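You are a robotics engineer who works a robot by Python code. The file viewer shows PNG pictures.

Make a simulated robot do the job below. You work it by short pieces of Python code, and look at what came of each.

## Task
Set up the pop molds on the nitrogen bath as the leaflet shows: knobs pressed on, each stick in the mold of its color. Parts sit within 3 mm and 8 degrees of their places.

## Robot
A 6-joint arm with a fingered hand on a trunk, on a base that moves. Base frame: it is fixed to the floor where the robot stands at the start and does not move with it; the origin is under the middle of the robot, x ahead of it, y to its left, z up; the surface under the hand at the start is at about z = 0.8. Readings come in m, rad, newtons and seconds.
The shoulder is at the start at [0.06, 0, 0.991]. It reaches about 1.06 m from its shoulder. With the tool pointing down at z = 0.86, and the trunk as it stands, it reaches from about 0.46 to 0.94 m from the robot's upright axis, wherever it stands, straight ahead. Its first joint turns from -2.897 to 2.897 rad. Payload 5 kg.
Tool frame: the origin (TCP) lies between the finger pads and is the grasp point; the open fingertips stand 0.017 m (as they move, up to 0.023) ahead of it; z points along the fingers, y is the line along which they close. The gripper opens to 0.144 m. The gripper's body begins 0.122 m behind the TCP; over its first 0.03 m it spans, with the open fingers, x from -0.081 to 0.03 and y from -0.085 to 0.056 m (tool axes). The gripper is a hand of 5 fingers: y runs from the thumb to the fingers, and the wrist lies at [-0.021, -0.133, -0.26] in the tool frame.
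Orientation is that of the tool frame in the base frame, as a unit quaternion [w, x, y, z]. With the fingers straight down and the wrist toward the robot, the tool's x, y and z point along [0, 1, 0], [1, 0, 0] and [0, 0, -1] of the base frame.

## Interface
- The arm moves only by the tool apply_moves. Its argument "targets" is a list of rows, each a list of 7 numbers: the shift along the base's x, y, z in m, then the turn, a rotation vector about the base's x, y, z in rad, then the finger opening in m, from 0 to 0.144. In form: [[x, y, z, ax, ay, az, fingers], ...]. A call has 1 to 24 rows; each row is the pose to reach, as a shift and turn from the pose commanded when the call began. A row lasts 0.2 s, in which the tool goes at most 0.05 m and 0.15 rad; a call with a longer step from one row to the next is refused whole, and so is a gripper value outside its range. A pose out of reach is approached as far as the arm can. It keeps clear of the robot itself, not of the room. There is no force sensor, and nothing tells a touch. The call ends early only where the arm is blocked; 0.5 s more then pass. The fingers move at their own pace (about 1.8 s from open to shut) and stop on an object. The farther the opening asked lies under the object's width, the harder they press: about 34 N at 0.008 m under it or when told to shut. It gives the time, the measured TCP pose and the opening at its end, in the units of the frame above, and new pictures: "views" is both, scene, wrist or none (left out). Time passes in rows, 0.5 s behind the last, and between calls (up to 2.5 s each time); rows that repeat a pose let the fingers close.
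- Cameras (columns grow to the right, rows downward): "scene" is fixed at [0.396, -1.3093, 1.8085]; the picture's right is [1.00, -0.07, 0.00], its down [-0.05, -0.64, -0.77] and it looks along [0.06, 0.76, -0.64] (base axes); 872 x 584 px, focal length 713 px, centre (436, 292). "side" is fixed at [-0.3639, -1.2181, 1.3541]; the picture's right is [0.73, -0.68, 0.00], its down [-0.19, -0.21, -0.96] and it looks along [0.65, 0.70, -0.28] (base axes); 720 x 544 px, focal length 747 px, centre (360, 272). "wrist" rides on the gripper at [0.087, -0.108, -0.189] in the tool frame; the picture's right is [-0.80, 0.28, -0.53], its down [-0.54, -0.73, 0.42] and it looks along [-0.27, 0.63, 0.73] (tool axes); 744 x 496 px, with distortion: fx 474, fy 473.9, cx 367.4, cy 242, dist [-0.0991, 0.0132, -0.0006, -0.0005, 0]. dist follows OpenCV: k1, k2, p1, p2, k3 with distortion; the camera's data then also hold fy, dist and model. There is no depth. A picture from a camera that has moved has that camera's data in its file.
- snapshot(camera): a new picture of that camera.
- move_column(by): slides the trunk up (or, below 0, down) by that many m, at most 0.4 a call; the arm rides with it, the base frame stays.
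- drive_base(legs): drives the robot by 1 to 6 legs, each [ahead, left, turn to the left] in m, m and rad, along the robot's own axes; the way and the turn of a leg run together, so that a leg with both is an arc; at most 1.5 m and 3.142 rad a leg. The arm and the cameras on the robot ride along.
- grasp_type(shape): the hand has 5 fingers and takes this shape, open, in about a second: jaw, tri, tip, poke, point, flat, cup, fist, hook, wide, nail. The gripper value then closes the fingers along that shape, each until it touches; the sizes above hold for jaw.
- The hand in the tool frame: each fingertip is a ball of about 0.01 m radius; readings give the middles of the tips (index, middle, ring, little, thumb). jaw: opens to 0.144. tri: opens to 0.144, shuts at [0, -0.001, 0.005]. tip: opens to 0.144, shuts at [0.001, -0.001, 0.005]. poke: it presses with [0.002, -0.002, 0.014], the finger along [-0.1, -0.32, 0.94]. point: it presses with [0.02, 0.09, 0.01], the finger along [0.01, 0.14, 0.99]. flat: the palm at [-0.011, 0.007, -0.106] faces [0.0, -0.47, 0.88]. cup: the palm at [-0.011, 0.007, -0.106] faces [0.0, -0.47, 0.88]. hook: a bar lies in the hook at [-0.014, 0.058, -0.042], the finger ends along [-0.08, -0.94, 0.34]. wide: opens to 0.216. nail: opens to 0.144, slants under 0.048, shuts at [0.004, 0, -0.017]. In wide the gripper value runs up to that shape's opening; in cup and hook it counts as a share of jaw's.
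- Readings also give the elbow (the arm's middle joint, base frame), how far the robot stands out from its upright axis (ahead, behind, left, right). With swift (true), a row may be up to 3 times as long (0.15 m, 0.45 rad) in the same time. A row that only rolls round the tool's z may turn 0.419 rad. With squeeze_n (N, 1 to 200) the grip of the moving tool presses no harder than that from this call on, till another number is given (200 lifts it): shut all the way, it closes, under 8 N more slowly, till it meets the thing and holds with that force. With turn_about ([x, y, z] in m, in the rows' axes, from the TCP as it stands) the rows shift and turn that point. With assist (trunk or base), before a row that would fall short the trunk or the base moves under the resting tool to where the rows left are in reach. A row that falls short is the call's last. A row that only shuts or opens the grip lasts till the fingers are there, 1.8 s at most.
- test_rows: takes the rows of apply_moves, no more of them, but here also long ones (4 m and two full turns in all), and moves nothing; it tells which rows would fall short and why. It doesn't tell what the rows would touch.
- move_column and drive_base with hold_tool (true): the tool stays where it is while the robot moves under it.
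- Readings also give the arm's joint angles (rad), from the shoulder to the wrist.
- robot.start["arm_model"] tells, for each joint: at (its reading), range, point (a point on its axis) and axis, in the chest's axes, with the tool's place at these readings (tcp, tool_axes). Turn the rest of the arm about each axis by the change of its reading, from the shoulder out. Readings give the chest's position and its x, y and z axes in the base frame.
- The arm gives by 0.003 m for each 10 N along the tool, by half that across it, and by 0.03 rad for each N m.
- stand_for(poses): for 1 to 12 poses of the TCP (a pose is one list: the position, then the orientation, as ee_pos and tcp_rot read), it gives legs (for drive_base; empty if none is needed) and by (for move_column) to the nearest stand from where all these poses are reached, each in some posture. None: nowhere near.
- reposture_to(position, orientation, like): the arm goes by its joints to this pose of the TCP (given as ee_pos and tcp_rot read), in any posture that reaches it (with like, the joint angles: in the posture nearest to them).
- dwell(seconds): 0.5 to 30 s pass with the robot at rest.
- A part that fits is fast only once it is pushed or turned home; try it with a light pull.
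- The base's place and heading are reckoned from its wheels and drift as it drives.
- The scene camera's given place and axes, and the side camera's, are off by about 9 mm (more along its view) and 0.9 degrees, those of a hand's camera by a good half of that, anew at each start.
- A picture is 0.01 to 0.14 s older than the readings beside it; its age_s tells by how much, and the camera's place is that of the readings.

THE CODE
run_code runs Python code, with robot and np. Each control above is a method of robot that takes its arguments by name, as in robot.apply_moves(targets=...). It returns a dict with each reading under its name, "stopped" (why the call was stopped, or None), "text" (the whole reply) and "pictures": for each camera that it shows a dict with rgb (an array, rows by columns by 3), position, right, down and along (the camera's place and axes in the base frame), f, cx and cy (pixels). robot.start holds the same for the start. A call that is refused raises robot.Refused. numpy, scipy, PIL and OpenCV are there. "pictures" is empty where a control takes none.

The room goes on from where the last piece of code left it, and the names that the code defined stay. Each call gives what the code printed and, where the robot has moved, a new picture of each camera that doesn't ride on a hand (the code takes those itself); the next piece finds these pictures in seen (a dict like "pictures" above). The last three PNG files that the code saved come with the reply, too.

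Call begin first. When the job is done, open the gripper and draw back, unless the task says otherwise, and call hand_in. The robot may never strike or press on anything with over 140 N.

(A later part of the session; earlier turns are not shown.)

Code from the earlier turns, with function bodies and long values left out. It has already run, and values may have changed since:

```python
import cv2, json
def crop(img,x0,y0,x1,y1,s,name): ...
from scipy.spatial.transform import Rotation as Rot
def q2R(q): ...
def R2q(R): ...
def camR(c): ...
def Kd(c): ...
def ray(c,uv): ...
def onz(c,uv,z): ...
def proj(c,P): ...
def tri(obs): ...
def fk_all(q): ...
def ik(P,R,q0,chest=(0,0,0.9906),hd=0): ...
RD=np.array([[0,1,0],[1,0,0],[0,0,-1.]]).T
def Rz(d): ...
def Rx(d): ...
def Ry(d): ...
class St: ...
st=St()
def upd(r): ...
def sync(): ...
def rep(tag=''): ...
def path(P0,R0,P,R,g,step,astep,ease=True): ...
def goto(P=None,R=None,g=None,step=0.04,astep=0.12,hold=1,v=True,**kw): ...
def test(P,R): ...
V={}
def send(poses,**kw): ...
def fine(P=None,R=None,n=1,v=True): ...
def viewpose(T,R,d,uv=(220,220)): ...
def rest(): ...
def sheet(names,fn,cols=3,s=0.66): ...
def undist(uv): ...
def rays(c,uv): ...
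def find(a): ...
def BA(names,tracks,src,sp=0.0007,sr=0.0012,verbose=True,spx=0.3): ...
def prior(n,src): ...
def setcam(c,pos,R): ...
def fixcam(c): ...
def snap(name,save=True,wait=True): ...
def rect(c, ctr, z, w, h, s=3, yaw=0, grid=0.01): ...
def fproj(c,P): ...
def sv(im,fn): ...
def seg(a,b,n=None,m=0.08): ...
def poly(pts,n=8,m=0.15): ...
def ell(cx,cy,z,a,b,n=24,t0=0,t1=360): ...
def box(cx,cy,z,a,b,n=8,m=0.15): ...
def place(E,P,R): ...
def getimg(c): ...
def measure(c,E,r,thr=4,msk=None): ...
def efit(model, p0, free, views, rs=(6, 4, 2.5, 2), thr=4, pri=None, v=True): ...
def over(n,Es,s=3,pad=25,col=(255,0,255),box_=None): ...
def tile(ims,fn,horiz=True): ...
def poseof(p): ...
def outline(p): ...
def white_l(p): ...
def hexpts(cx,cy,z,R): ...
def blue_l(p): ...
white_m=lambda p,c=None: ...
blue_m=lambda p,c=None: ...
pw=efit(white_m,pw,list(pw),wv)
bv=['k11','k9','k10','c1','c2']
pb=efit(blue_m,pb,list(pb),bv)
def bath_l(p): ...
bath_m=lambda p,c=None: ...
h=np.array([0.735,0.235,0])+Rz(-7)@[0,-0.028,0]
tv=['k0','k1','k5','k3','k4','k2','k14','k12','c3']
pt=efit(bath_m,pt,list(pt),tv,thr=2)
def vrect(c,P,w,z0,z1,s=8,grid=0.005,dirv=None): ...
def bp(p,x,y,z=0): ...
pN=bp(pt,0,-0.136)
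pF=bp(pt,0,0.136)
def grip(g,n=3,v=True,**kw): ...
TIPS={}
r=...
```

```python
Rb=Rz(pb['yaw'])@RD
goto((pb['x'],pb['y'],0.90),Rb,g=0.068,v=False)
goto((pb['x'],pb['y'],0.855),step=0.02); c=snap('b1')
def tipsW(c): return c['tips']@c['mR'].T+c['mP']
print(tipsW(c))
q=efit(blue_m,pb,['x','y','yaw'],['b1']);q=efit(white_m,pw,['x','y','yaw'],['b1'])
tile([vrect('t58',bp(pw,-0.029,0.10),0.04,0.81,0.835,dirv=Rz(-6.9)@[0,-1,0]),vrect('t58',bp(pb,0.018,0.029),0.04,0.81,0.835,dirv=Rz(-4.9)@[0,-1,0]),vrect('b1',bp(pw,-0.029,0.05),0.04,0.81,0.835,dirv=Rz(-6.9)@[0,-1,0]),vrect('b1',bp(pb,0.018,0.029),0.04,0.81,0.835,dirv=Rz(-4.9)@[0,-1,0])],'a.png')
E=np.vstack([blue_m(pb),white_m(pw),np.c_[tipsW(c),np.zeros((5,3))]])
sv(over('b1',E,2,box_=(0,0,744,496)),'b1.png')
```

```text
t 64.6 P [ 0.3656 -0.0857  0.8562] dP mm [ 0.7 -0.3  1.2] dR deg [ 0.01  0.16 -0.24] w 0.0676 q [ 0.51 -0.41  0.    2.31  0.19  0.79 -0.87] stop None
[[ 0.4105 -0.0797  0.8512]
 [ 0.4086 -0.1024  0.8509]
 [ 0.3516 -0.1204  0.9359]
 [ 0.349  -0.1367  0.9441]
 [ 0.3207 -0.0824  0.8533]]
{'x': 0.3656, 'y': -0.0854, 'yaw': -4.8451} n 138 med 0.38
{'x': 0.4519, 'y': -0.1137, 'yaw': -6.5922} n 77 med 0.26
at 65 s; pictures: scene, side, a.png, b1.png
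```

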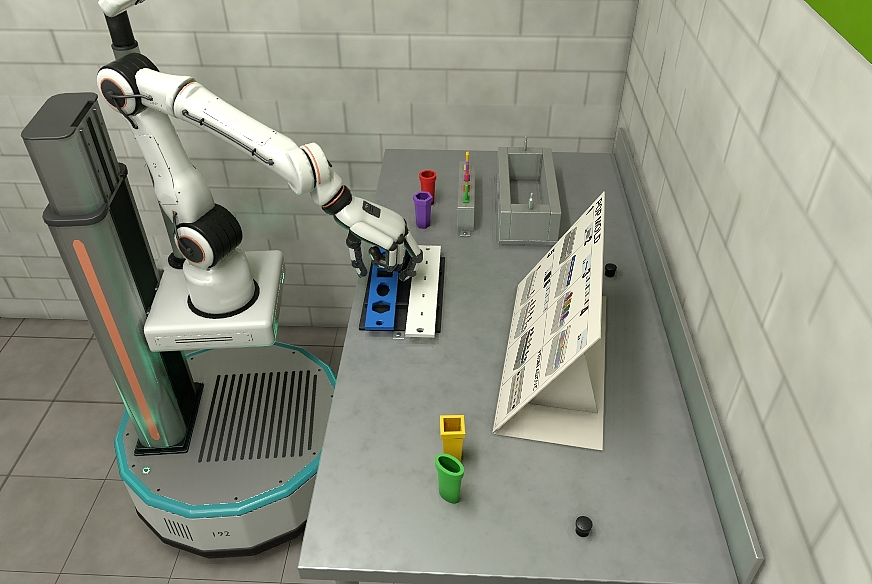

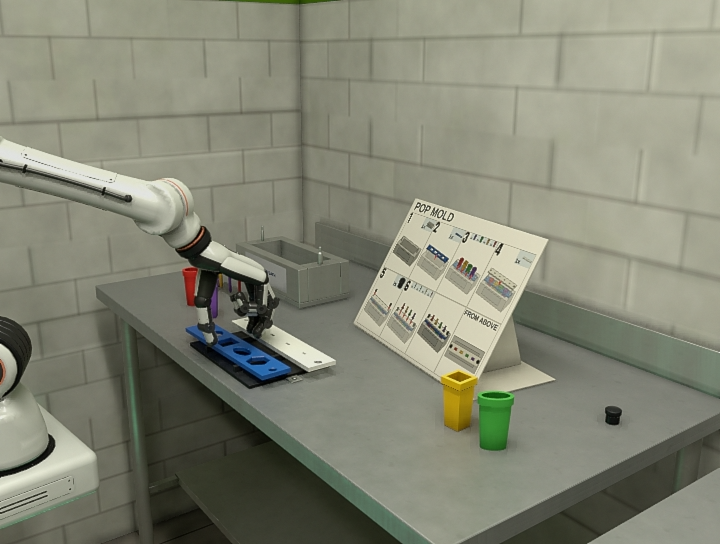

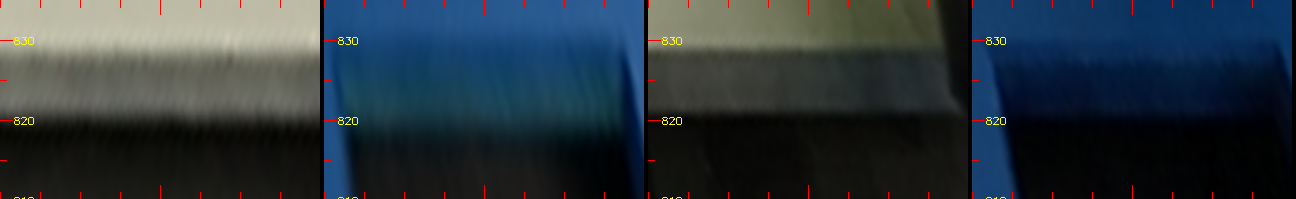

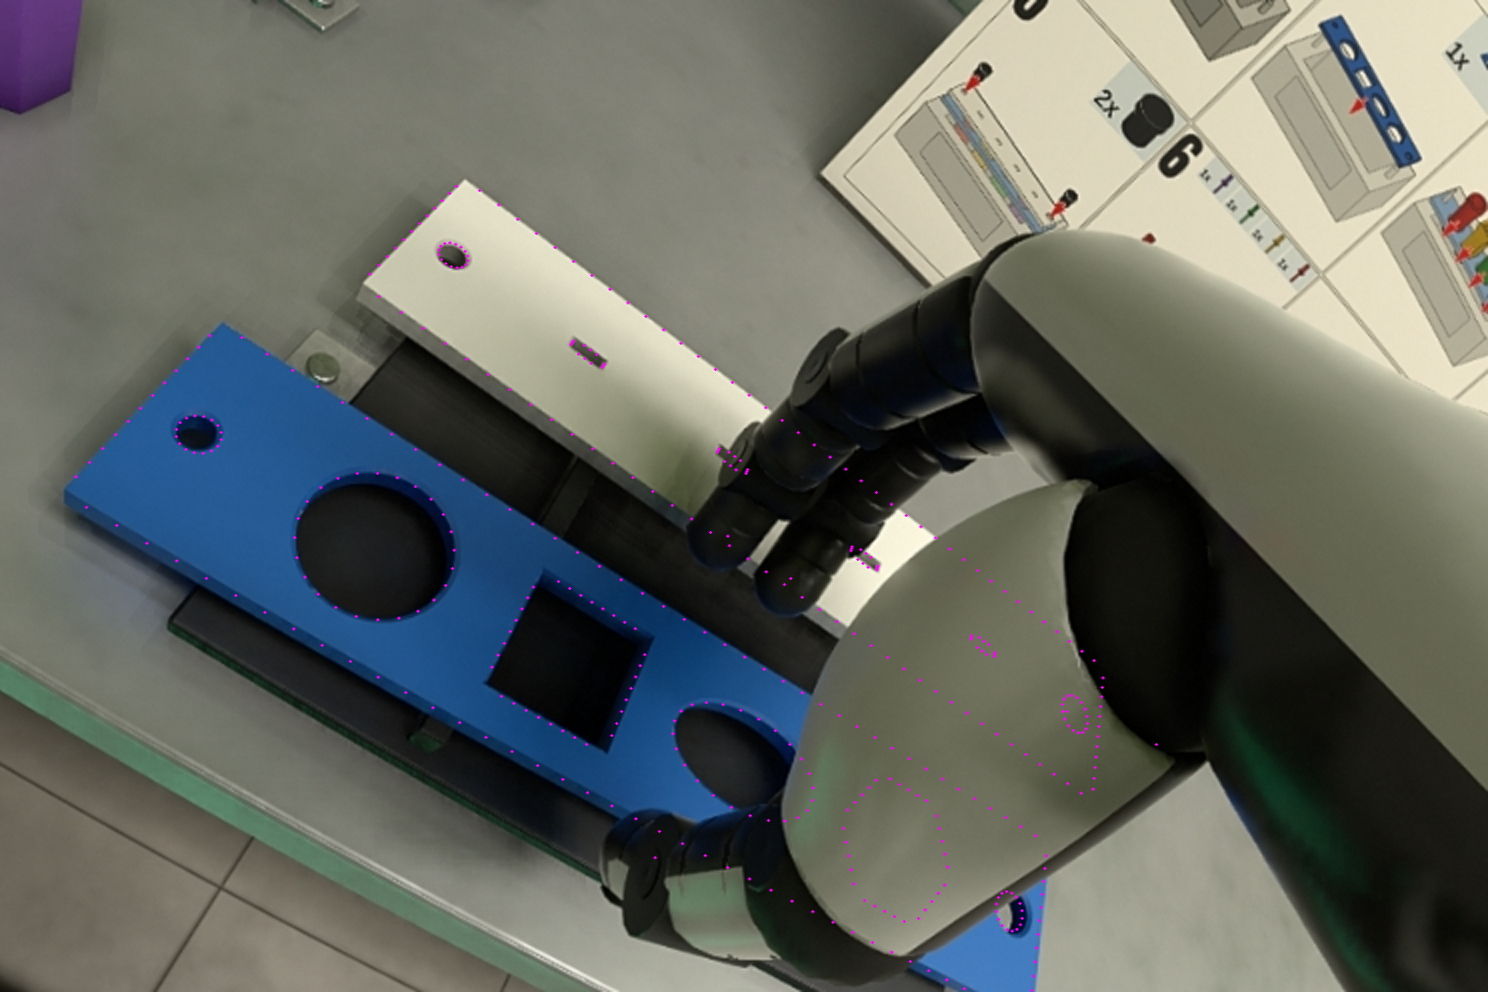

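```python
goto((pb['x']+0.0003,pb['y'],0.8285),step=0.008)
grip(0.0,n=5,squeeze_n=18); c=snap('b2',save=False)
q=efit(blue_m,pb,['x','y','yaw'],['b2'])
goto(st.P+[0,0,0.02],step=0.006); c=snap('b3')
pb3=dict(q,z=q['z']+0.02,rx=0,ry=0)
pb3=efit(blue_m,pb3,['x','y','z','yaw','rx','ry'],['b3'])
sv(over('b3',blue_m(pb3),2,box_=(0,0,744,496)),'b3.png'); print(st.last['gripper_width'],st.last['fingertips'])
```

```text
t 66.9 P [ 0.3653 -0.0869  0.8302] dP mm [ 0.1 -1.5  1.7] dR deg [-0.25 -0.07 -0.4 ] w 0.0679 q [ 0.51 -0.39  0.    2.36  0.26  0.7  -0.9 ] stop None
grip 0.0 -> 0.0512 [[0.0121, 0.0362, 0.0061], [-0.012, 0.0358, 0.0059], [-0.0352, -0.0086, -0.09], [-0.0516, -0.0087, -0.0977], [0.0002, -0.0368, 0.0039]]
{'x': 0.3653, 'y': -0.085, 'yaw': -5.1972} n 133 med 0.77
 t 71.2 P [ 0.3641 -0.0869  0.8495] dP mm [-1.1 -1.5  1. ] dR deg [-0.16  0.17 -0.24] w 0.0511 q [ 0.51 -0.41  0.    2.33  0.21  0.77 -0.88] stop None
{'x': 0.3635, 'y': -0.0853, 'z': 0.8496, 'yaw': -5.1421, 'rx': -0.9746, 'ry': 1.374} n 131 med 0.36
0.0511 [[0.0121, 0.0362, 0.0061], [-0.012, 0.0358, 0.0059], [-0.0358, -0.0077, -0.0916], [-0.0535, -0.0068, -0.0997], [0.0002, -0.0368, 0.0039]]
at 72 s; pictures: scene, side, b3.png
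```

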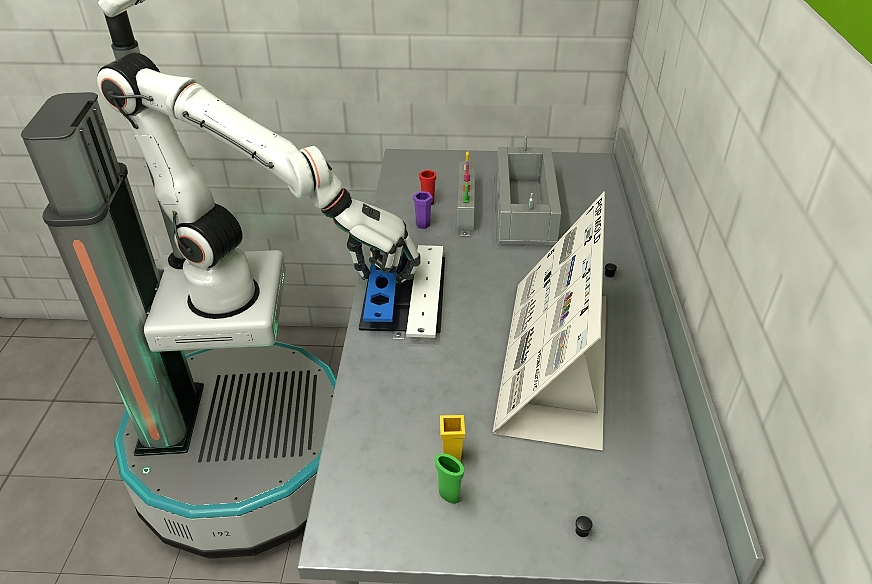

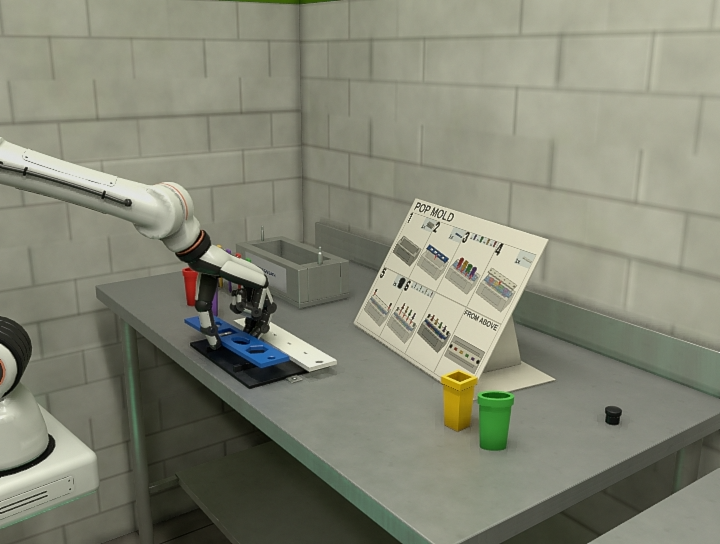

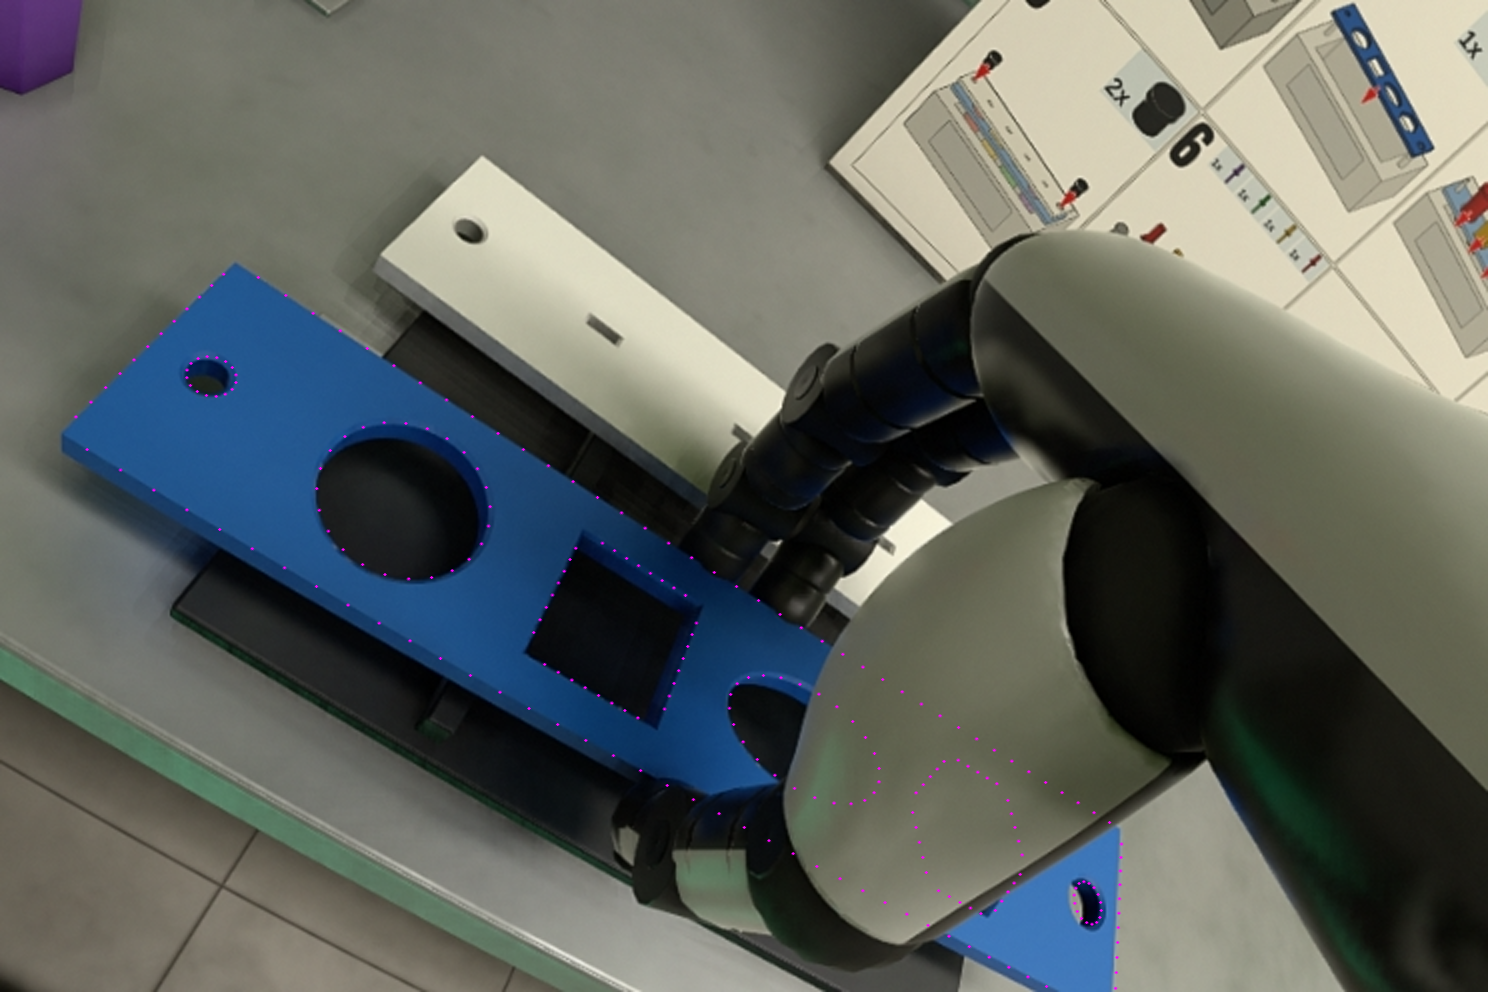

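```python
def plate_edges(p,kind):
    a,b=p['W']/2,p['L']/2
    # material on the left of the tangent
    out=np.vstack([seg((a,-b,0),(a,b,0),50,0.02),seg((-a,b,0),(-a,-b,0),50,0.02),seg((a,b,0),(-a,b,0),16),seg((-a,-b,0),(a,-b,0),16)])
    hs=[ell(0,p['D']/2,0,p['r1'],p['r1'],16),ell(0,-p['D']/2,0,p['r2'],p['r2'],16)]
    if kind=='blue': hs+=[ell(0,1.5*p['S'],0,p['rc'],p['rc']),box(0,.5*p['S'],0,p['sq'],p['sq']),ell(0,-.5*p['S'],0,p['oa'],p['ob']),poly(hexpts(0,-1.5*p['S'],0,p['hx'])[::-1],5)]
    else: hs+=[box(0,k*p['S'],0,p['sa'],p['sb'],3,0.3) for k in (-1.5,-.5,.5,1.5)]
    H=np.vstack(hs);H[:,3:]*=-1
    return np.vstack([out,H]),len(out)
def blue_s(p,c):
    E,no=plate_edges(p,'blue');P,R=poseof(p);P0,R0=poseof(c.get('p_vis',p));C=R0.T@(c['position']-P0)
    n=np.c_[E[:,4],-E[:,3],0*E[:,0]];vis=((C-E[:,:3])*n).sum(1)>0
    E[vis,2]=-p.get('T',0.008);return place(E,P,R)
def bluemask(c):
    im=c['rgb'].astype(int);m=((im[...,2]>im[...,0]+35)&(im[...,2]>60)).astype(np.uint8)
    m=cv2.morphologyEx(m,cv2.MORPH_OPEN,np.ones((3,3)));return cv2.dilate(m,np.ones((13,13)))*255
hm=np.full((496,744),255,np.uint8)
cv2.fillPoly(hm,[(np.array([(595,770),(700,770),(780,780),(790,700),(815,640),(670,570),(680,470),(790,340),(1020,215),(1150,220),(1488,380),(1488,992),(1320,992),(1190,790),(910,985),(620,925)])/2).astype(np.int32)],0)
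def fitblue(n,p0,free=('x','y','z','yaw','rx','ry'),m=hm,**kw):
    c=V[n];c['mask']=m;c['p_vis']=p0;return efit(blue_s,p0,list(free),[n],**kw)
pb.update(W=0.058,L=0.300,D=0.2725,S=0.058,r1=0.005,r2=0.0075,rx=0,ry=0)
for n in bv: V[n]['p_vis']=dict(pb)
pb=efit(blue_s,pb,['x','y','z','yaw','W','L','D','S','r1','r2','rc','sq','oa','ob','hx'],bv)
q=fitblue('b1',pb)
pb3=fitblue('b3',dict(pb,x=0.3635,z=0.849,yaw=-5.14))
sv(over('b3',blue_s(pb3,V['b3']),2,box_=(0,0,744,496)),'b3.png')
def inhand(p,c):
    P,R=poseof(p);return c['mR'].T@(P-c['mP']),c['mR'].T@R
print(inhand(pb3,V['b3']))
```

```text
{'x': 0.3649, 'y': -0.0853, 'z': 0.8289, 'yaw': -4.853, 'W': 0.0581, 'L': 0.2991, 'D': 0.2721, 'S': 0.0576, 'r1': 0.0051, 'r2': 0.007, 'rc': 0.02, 'sq': 0.0181, 'oa': 0.0142, 'ob': 0.0251, 'hx': 0.022} n 687 med 0.33
{'x': 0.3651, 'y': -0.0853, 'z': 0.8286, 'yaw': -4.9249, 'rx': -0.1478, 'ry': 0.3183} n 168 med 0.23
{'x': 0.3641, 'y': -0.085, 'z': 0.8489, 'yaw': -5.1237, 'rx': -1.0766, 'ry': 0.7193} n 168 med 0.28
(array([ 0.002 , -0.0005,  0.0007]), array([[ 0.0002,  0.9999,  0.0159],
       [ 1.    , -0.0003,  0.0089],
       [ 0.0089,  0.0159, -0.9998]]))
at 72 s; pictures: b3.png
```

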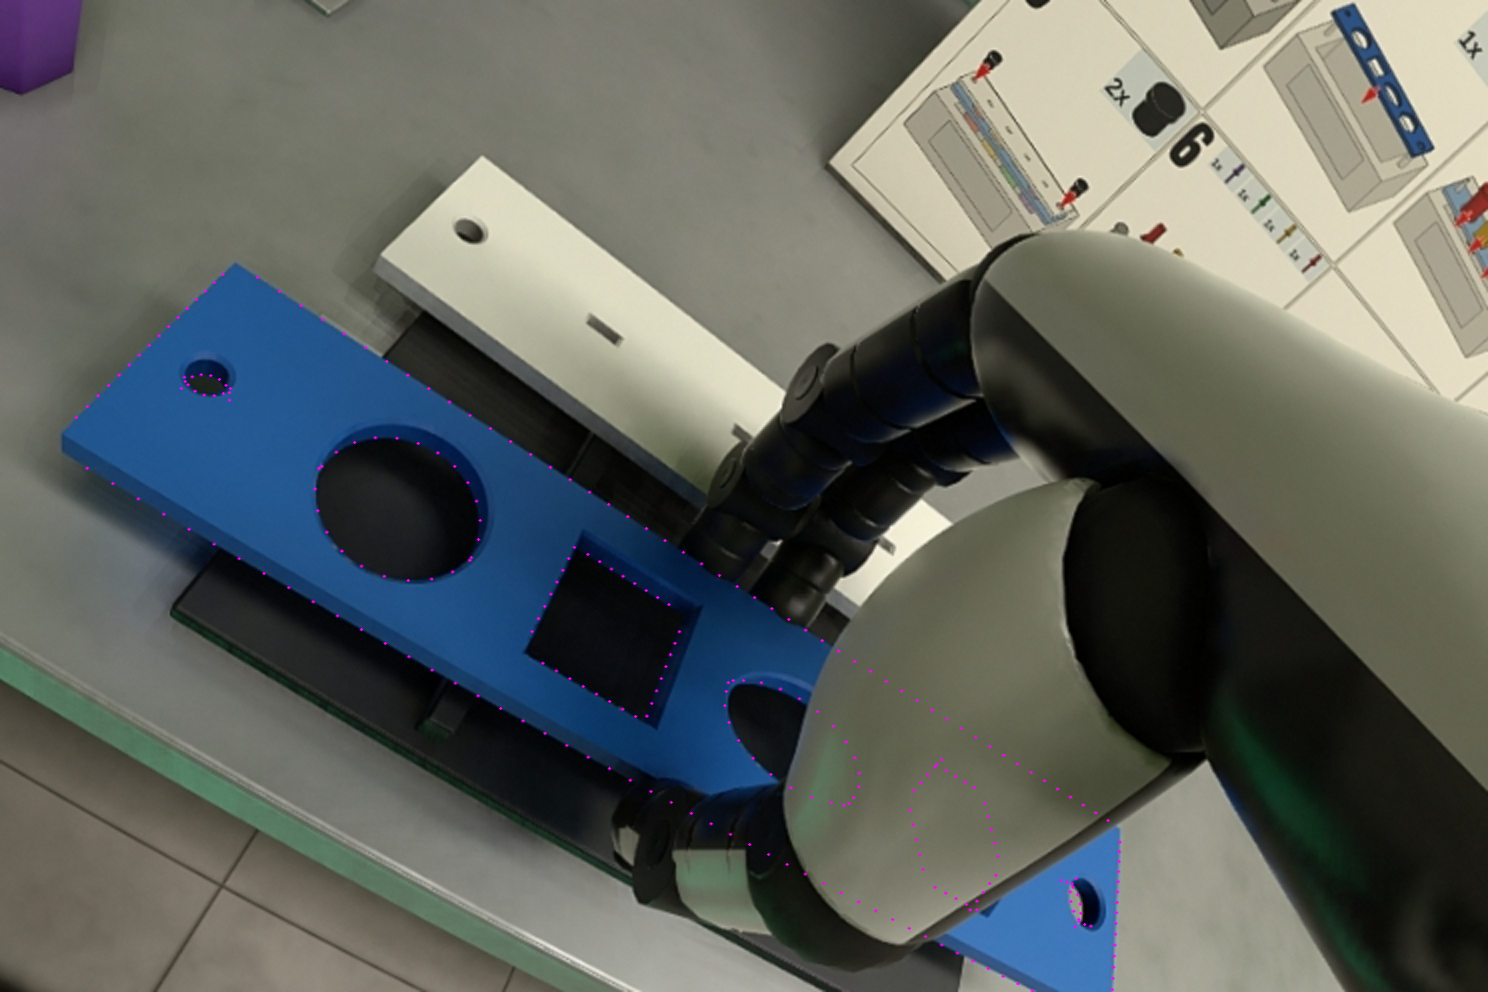

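```python
def toolfor(Pobj,Robj,ih):
    R=Robj@ih[1].T;return np.array(Pobj)-R@ih[0],R
ih=inhand(pb3,V['b3'])
pt['y']-=0.0003
goto(st.P+[0.02,0,0.13],step=0.025,v=False)
P,R=toolfor((pt['x'],pt['y'],0.98),Rz(pt['yaw']),ih)
print(test(P,R))
goto(P,R,step=0.03,v=False)
P,R=toolfor((pt['x'],pt['y'],0.955),Rz(pt['yaw']),ih)
goto(P,R,step=0.01); c=snap('b4')
def objnow(p,ih,c):
    P=c['mP']+c['mR']@ih[0];R=c['mR']@ih[1];y,rx,ry=Rot.from_matrix(R).as_euler('ZXY',degrees=True)
    return dict(p,x=P[0],y=P[1],z=P[2],yaw=y,rx=rx,ry=ry)
q=fitblue('b4',objnow(pb,ih,c)); print(inhand(q,c))
def posts(p): 
    return place(np.vstack([ell(0,s*0.1363,z-0.8936,r,r,12) for s,r0 in ((-1,0.0065),(1,0.004)) for z,r in ((0.8936,r0),(0.918,r0),(0.934,0.003))]),*poseof(p))
sv(over('b4',np.vstack([bath_m(pt),posts(pt)]),2,box_=(0,0,744,496)),'b4.png')
```

```text
every row is in reach
fingertips at the last pose, as now bent (base frame): [[0.764, 0.212, 0.975], [0.761, 0.188, 0.975], [0.715, 0.168, 1.072], [0.712, 0.151, 1.08], [0.69, 0.209, 0.977]]
 t 80.4 P [0.7275 0.2034 0.9544] dP mm [ 0.4 -2.  -1.3] dR deg [-0.15  0.01 -0.1 ] w 0.0505 q [-0.23  0.57  0.    0.93 -0.56  1.2   0.09] stop None
{'x': 0.7266, 'y': 0.2055, 'z': 0.9548, 'yaw': -6.9452, 'rx': 0.4424, 'ry': -0.4546} n 170 med 0.24
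(array([ 0.0015, -0.0013,  0.0007]), array([[-0.0012,  1.    ,  0.0066],
       [ 1.    ,  0.0012,  0.0025],
       [ 0.0025,  0.0066, -1.    ]]))
at 81 s; pictures: scene, side, b4.png
```

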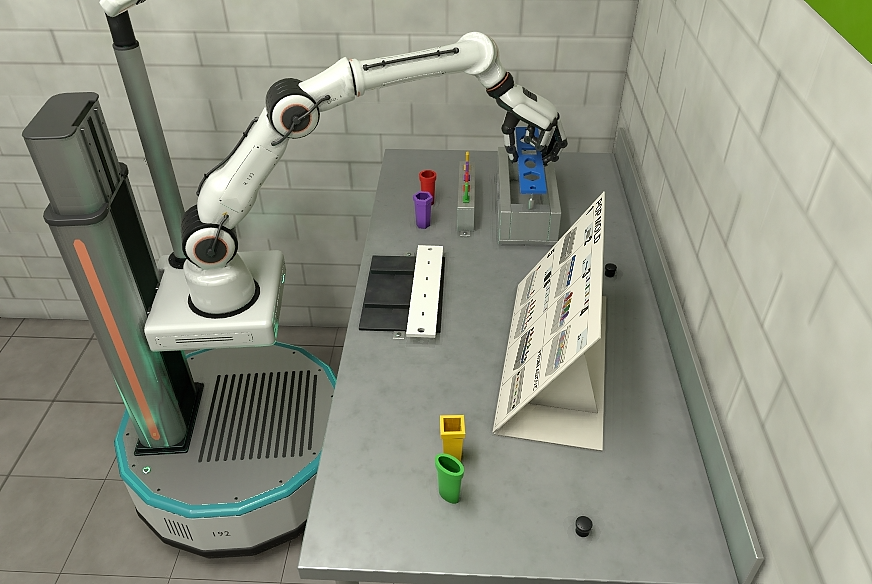

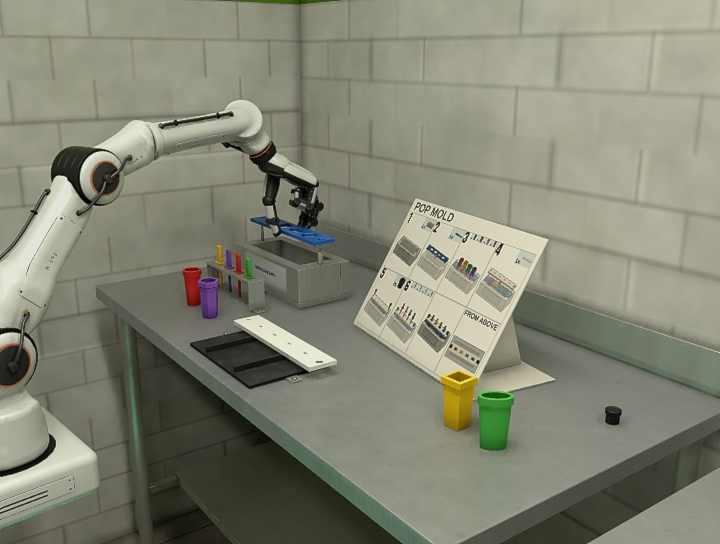

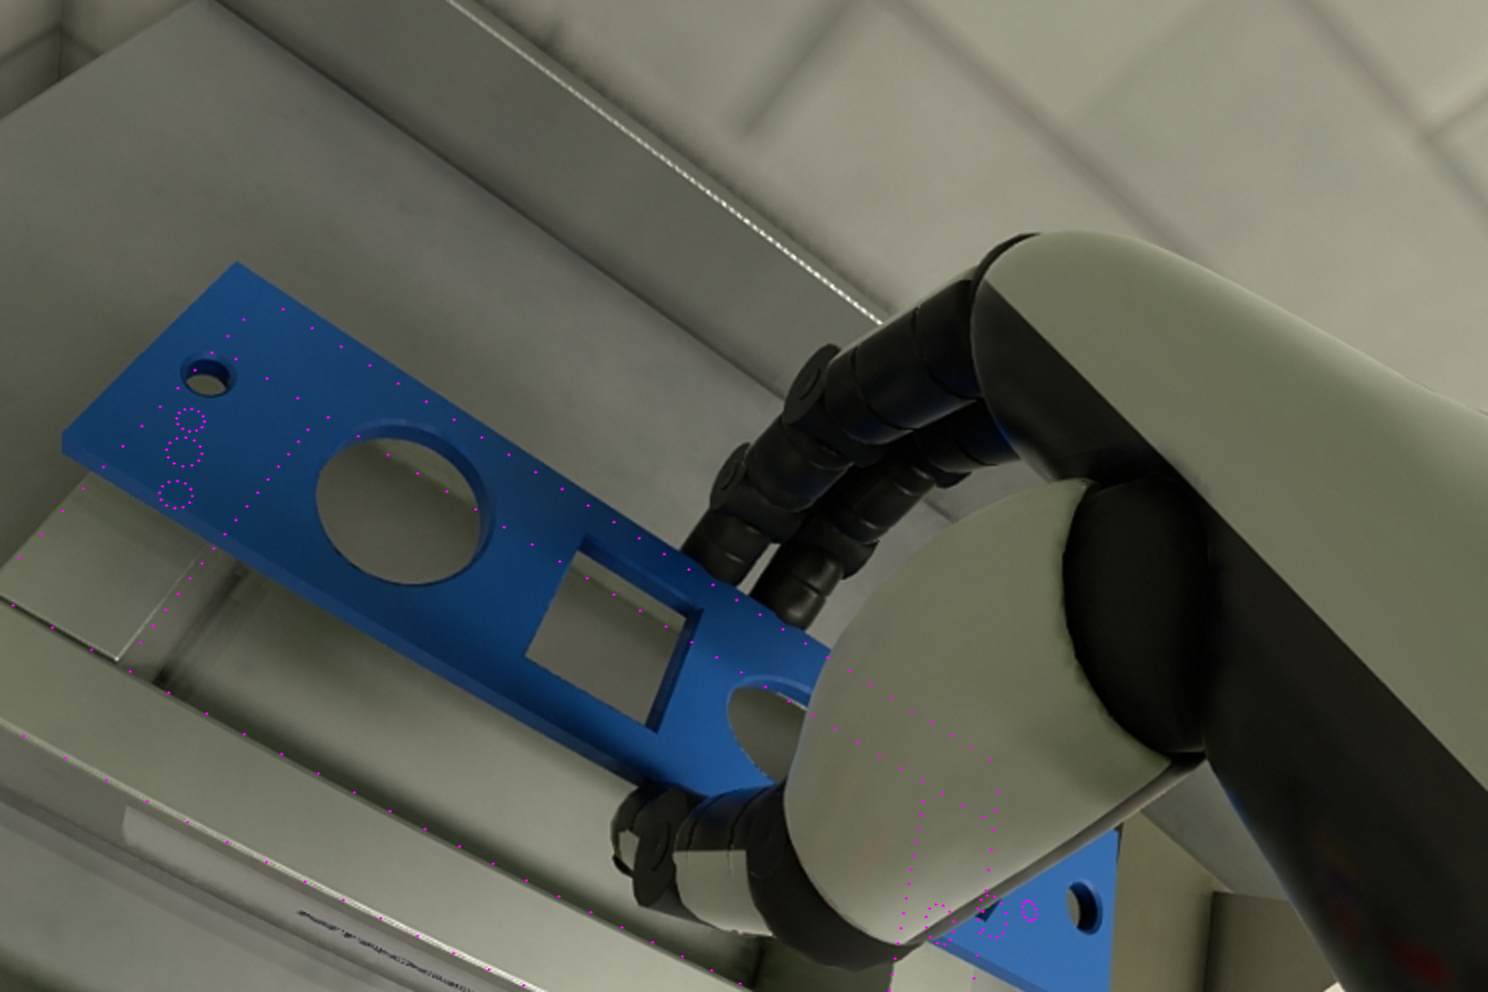

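```python
c=V['b4'];c['mask']=((hm>0)&(cv2.erode(bluemask(c),np.ones((5,5)))==0)).astype(np.uint8)*255
t4=efit(bath_m,pt,['x','y','yaw'],['b4'],thr=2)
print(poseof(t4)[0]-poseof(q)[0],t4['yaw']-q['yaw'])
print(c['tP'],c['mP'],c['cP'],st.last['chest position'],st.last['robot x, y, heading'])
tile([rect(c,(pt['x'],pt['y']),pt['z'],0.36,0.18,4,pt['yaw']),rect(V['k12'],(pt['x'],pt['y']),pt['z'],0.36,0.18,4,pt['yaw'])],'a.png',False)
```

```text
{'x': 0.7261, 'y': 0.2089, 'yaw': -7.3476} n 48 med 0.46
[-0.0004  0.0034 -0.0612] -0.40243500765087514
[0.727  0.2044 0.9556] [0.7277 0.2039 0.9556] [0.7271 0.2054 0.9557] [-0.0856, 0.0505, 0.8729] [-0.0888, 0.0475, -0.0]
at 81 s; pictures: a.png
```

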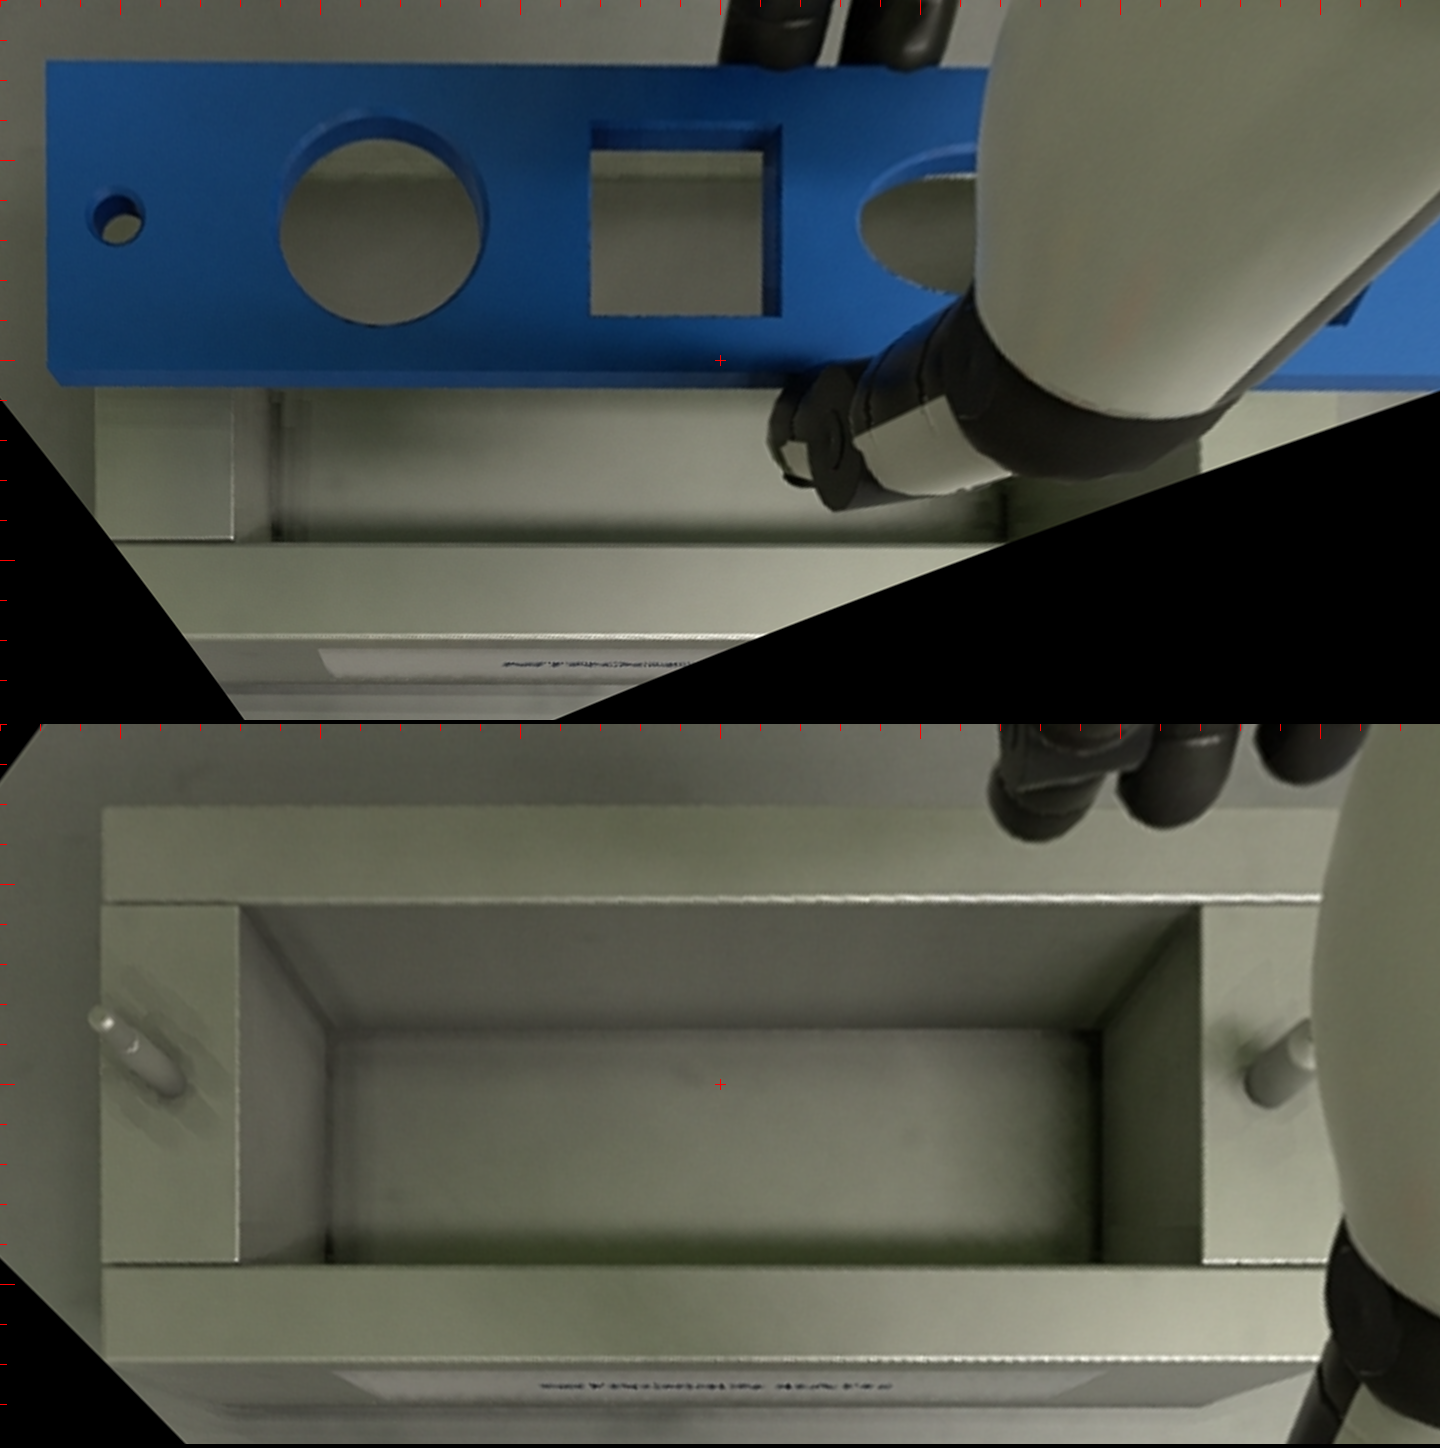

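```python
def nudge(d=(0,0,0),rot=(0,0,0),yaw=None,step=0.005,about=None,**kw):
    Y=Rz(pt['yaw'] if yaw is None else yaw);dR=Rot.from_rotvec(Y@np.radians(rot)).as_matrix()
    P=st.P+Y@np.array(d,float)
    if about is not None: P=P+(np.array(about)-st.P)-dR@(np.array(about)-st.P)
    return goto(P,dR@st.R,step=step,astep=0.05,**kw)
nudge((-0.0003,0.0029,-0.008),(-0.3,0.3,0)); c=snap('b5',save=False)
ih=inhand(q,V['b4'])
q=fitblue('b5',objnow(pb,ih,c))
c['mask']=((hm>0)&(cv2.erode(bluemask(c),np.ones((5,5)))==0)).astype(np.uint8)*255
t4=efit(bath_m,pt,['x','y','yaw'],['b5'],thr=2)
print(poseof(t4)[0]-poseof(q)[0],t4['yaw']-q['yaw'])
tile([rect(c,(pt['x'],pt['y']),pt['z'],0.36,0.18,4,pt['yaw']),rect(c,(pt['x'],pt['y']),q['z'],0.36,0.1,4,pt['yaw'])],'a.png',False)
def fixed(name,cam,box_,s):
    c=robot.snapshot(camera=cam)['pictures'][cam];x0,y0,x1,y1=box_;V[name]=c
    return cv2.resize(c['rgb'][y0:y1,x0:x1],None,fx=s,fy=s,interpolation=cv2.INTER_CUBIC)
def both(fn='f.png'): tile([fixed('sc','scene',(480,105,580,250),5),fixed('sd','side',(225,185,365,315),5.5)],fn)
both()
```

```text
t 81.7 P [0.7282 0.2074 0.9478] dP mm [ 1.1 -1.   0.1] dR deg [0.07 0.24 0.06] w 0.051 q [-0.24  0.58  0.    0.93 -0.56  1.2   0.09] stop None
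{'x': 0.727, 'y': 0.2083, 'z': 0.9469, 'yaw': -7.0423, 'rx': 0.3929, 'ry': 0.0526} n 168 med 0.22
{'x': 0.7265, 'y': 0.2086, 'yaw': -7.5493} n 42 med 0.4
[-0.0005  0.0003 -0.0533] -0.5069710349164129
at 82 s; pictures: scene, side, a.png, f.png
```

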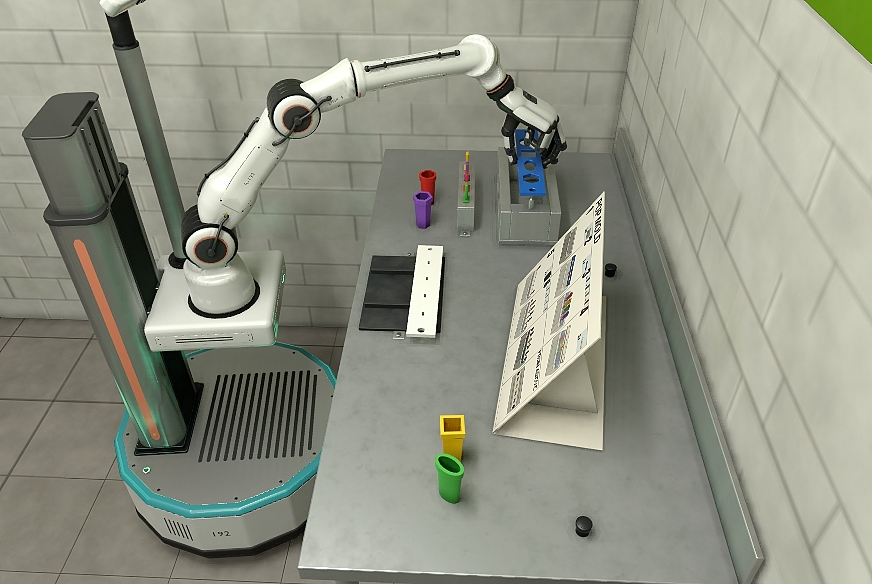

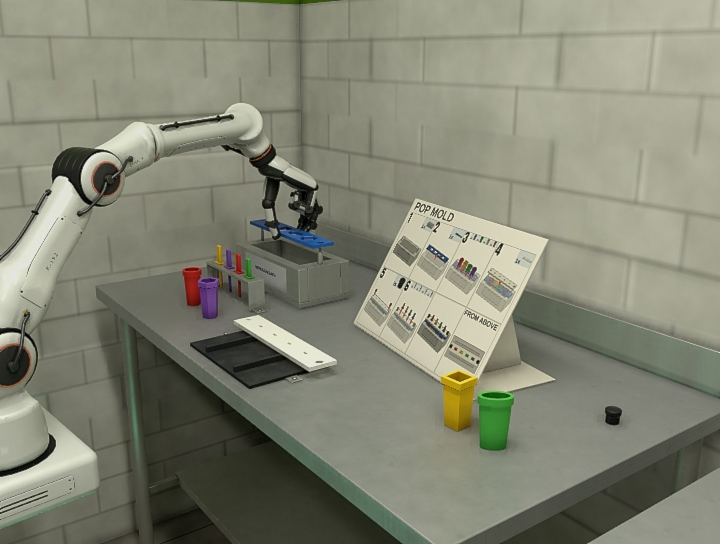

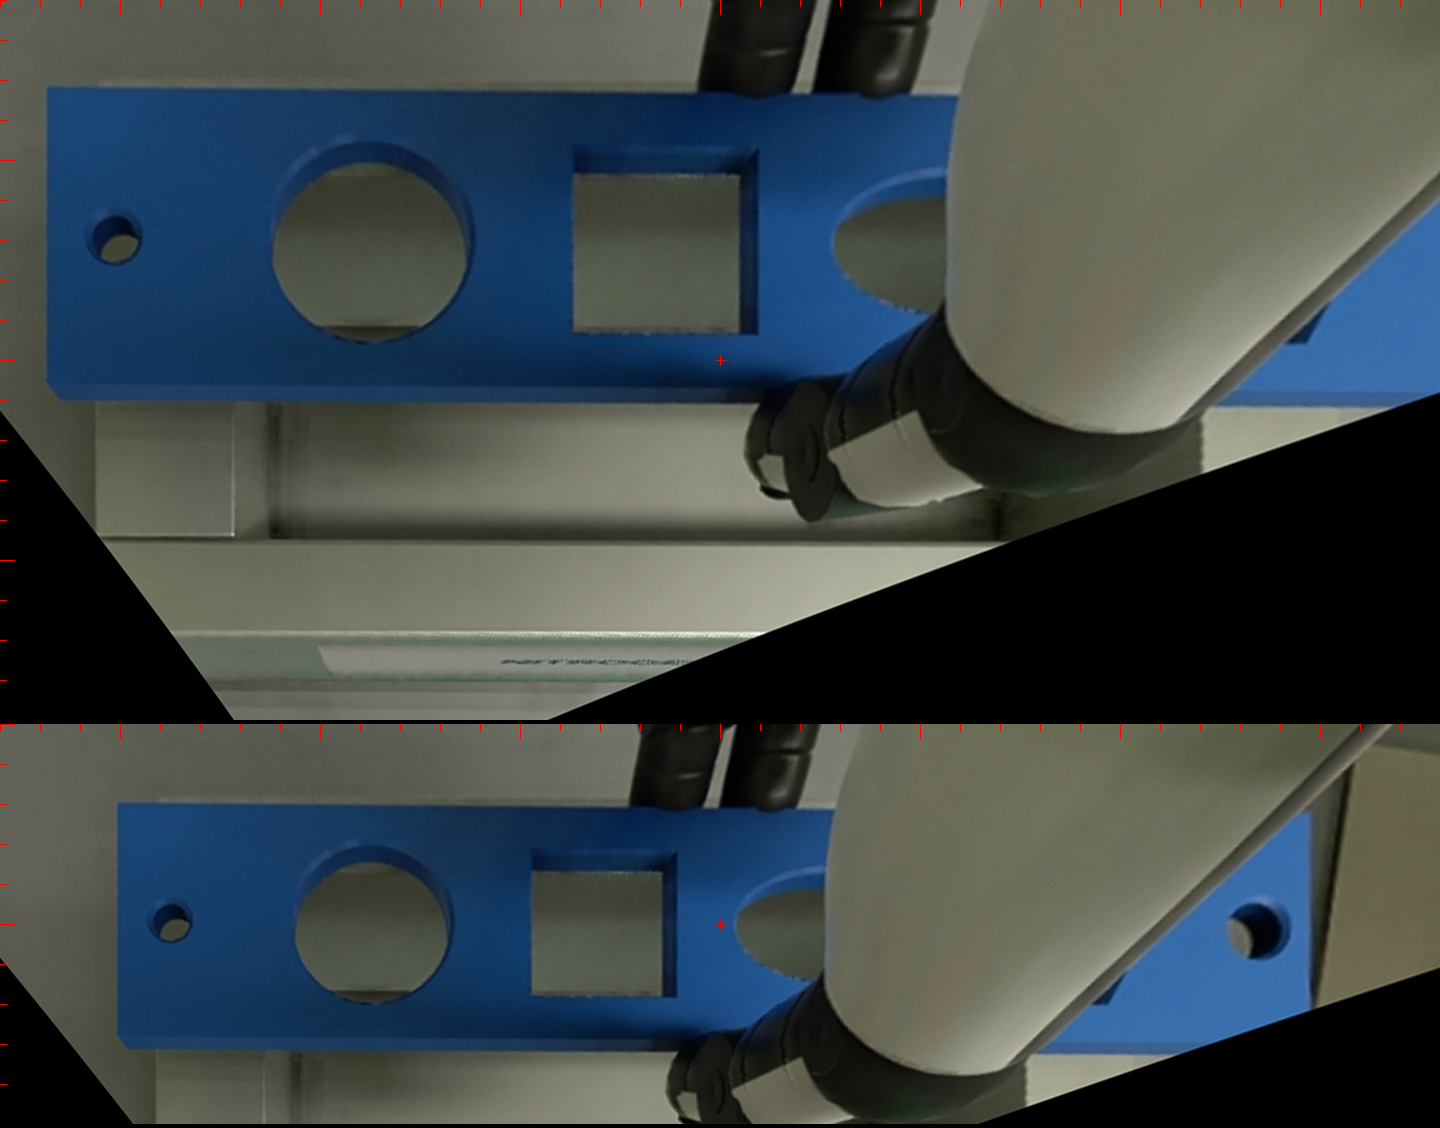

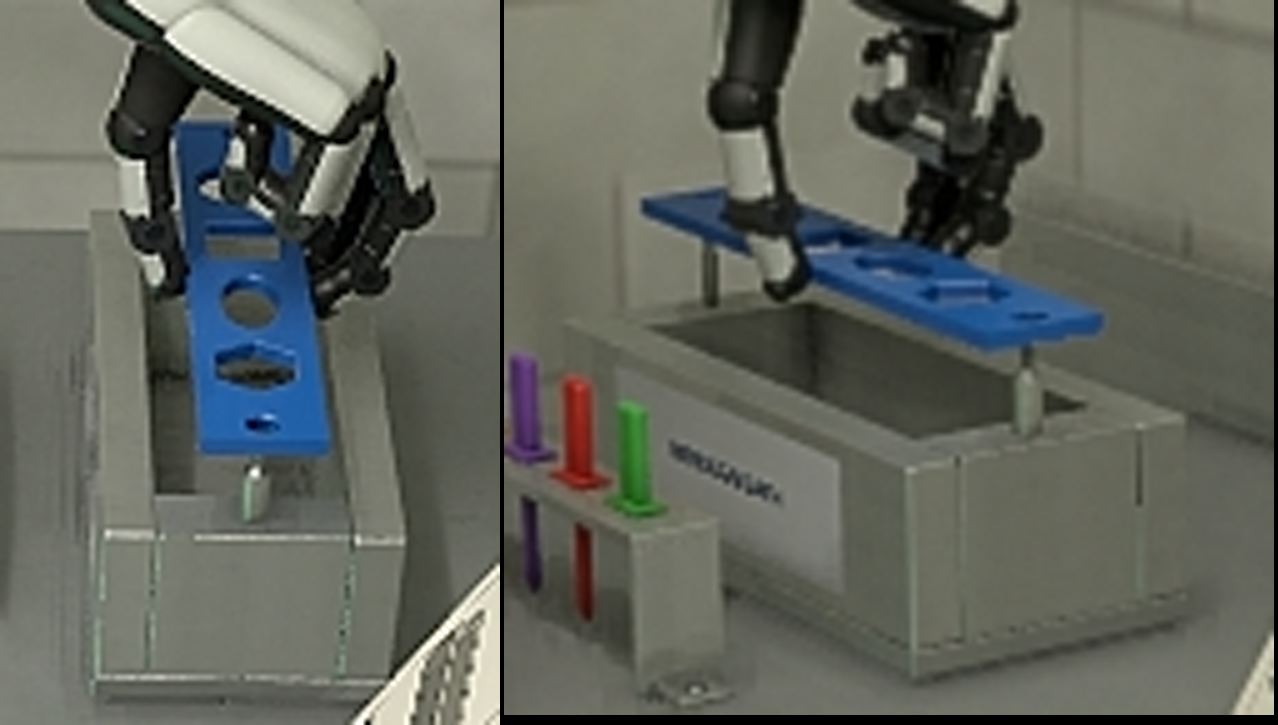

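```python
ih=inhand(q,V['b5']);print(ih[0])
nudge((0,0,-0.014),step=0.003); c=snap('b6',save=False)
q=fitblue('b6',objnow(pb,ih,c));print(inhand(q,c)[0])
tile([rect(c,(pt['x'],pt['y']),q['z'],0.36,0.1,4,pt['yaw'])],'a.png',False);both()
```

```text
[ 0.0015 -0.0013  0.0007]
 t 84.0 P [0.7267 0.2067 0.9336] dP mm [-0.4 -1.7 -0.1] dR deg [ 0.23  0.24 -0.19] w 0.051 q [-0.24  0.57  0.    0.99 -0.56  1.15  0.12] stop None
{'x': 0.7255, 'y': 0.2088, 'z': 0.9332, 'yaw': -7.0122, 'rx': 0.4737, 'ry': 0.0336} n 165 med 0.24
[ 0.0015 -0.0014  0.0007]
at 85 s; pictures: scene, side, a.png, f.png
```

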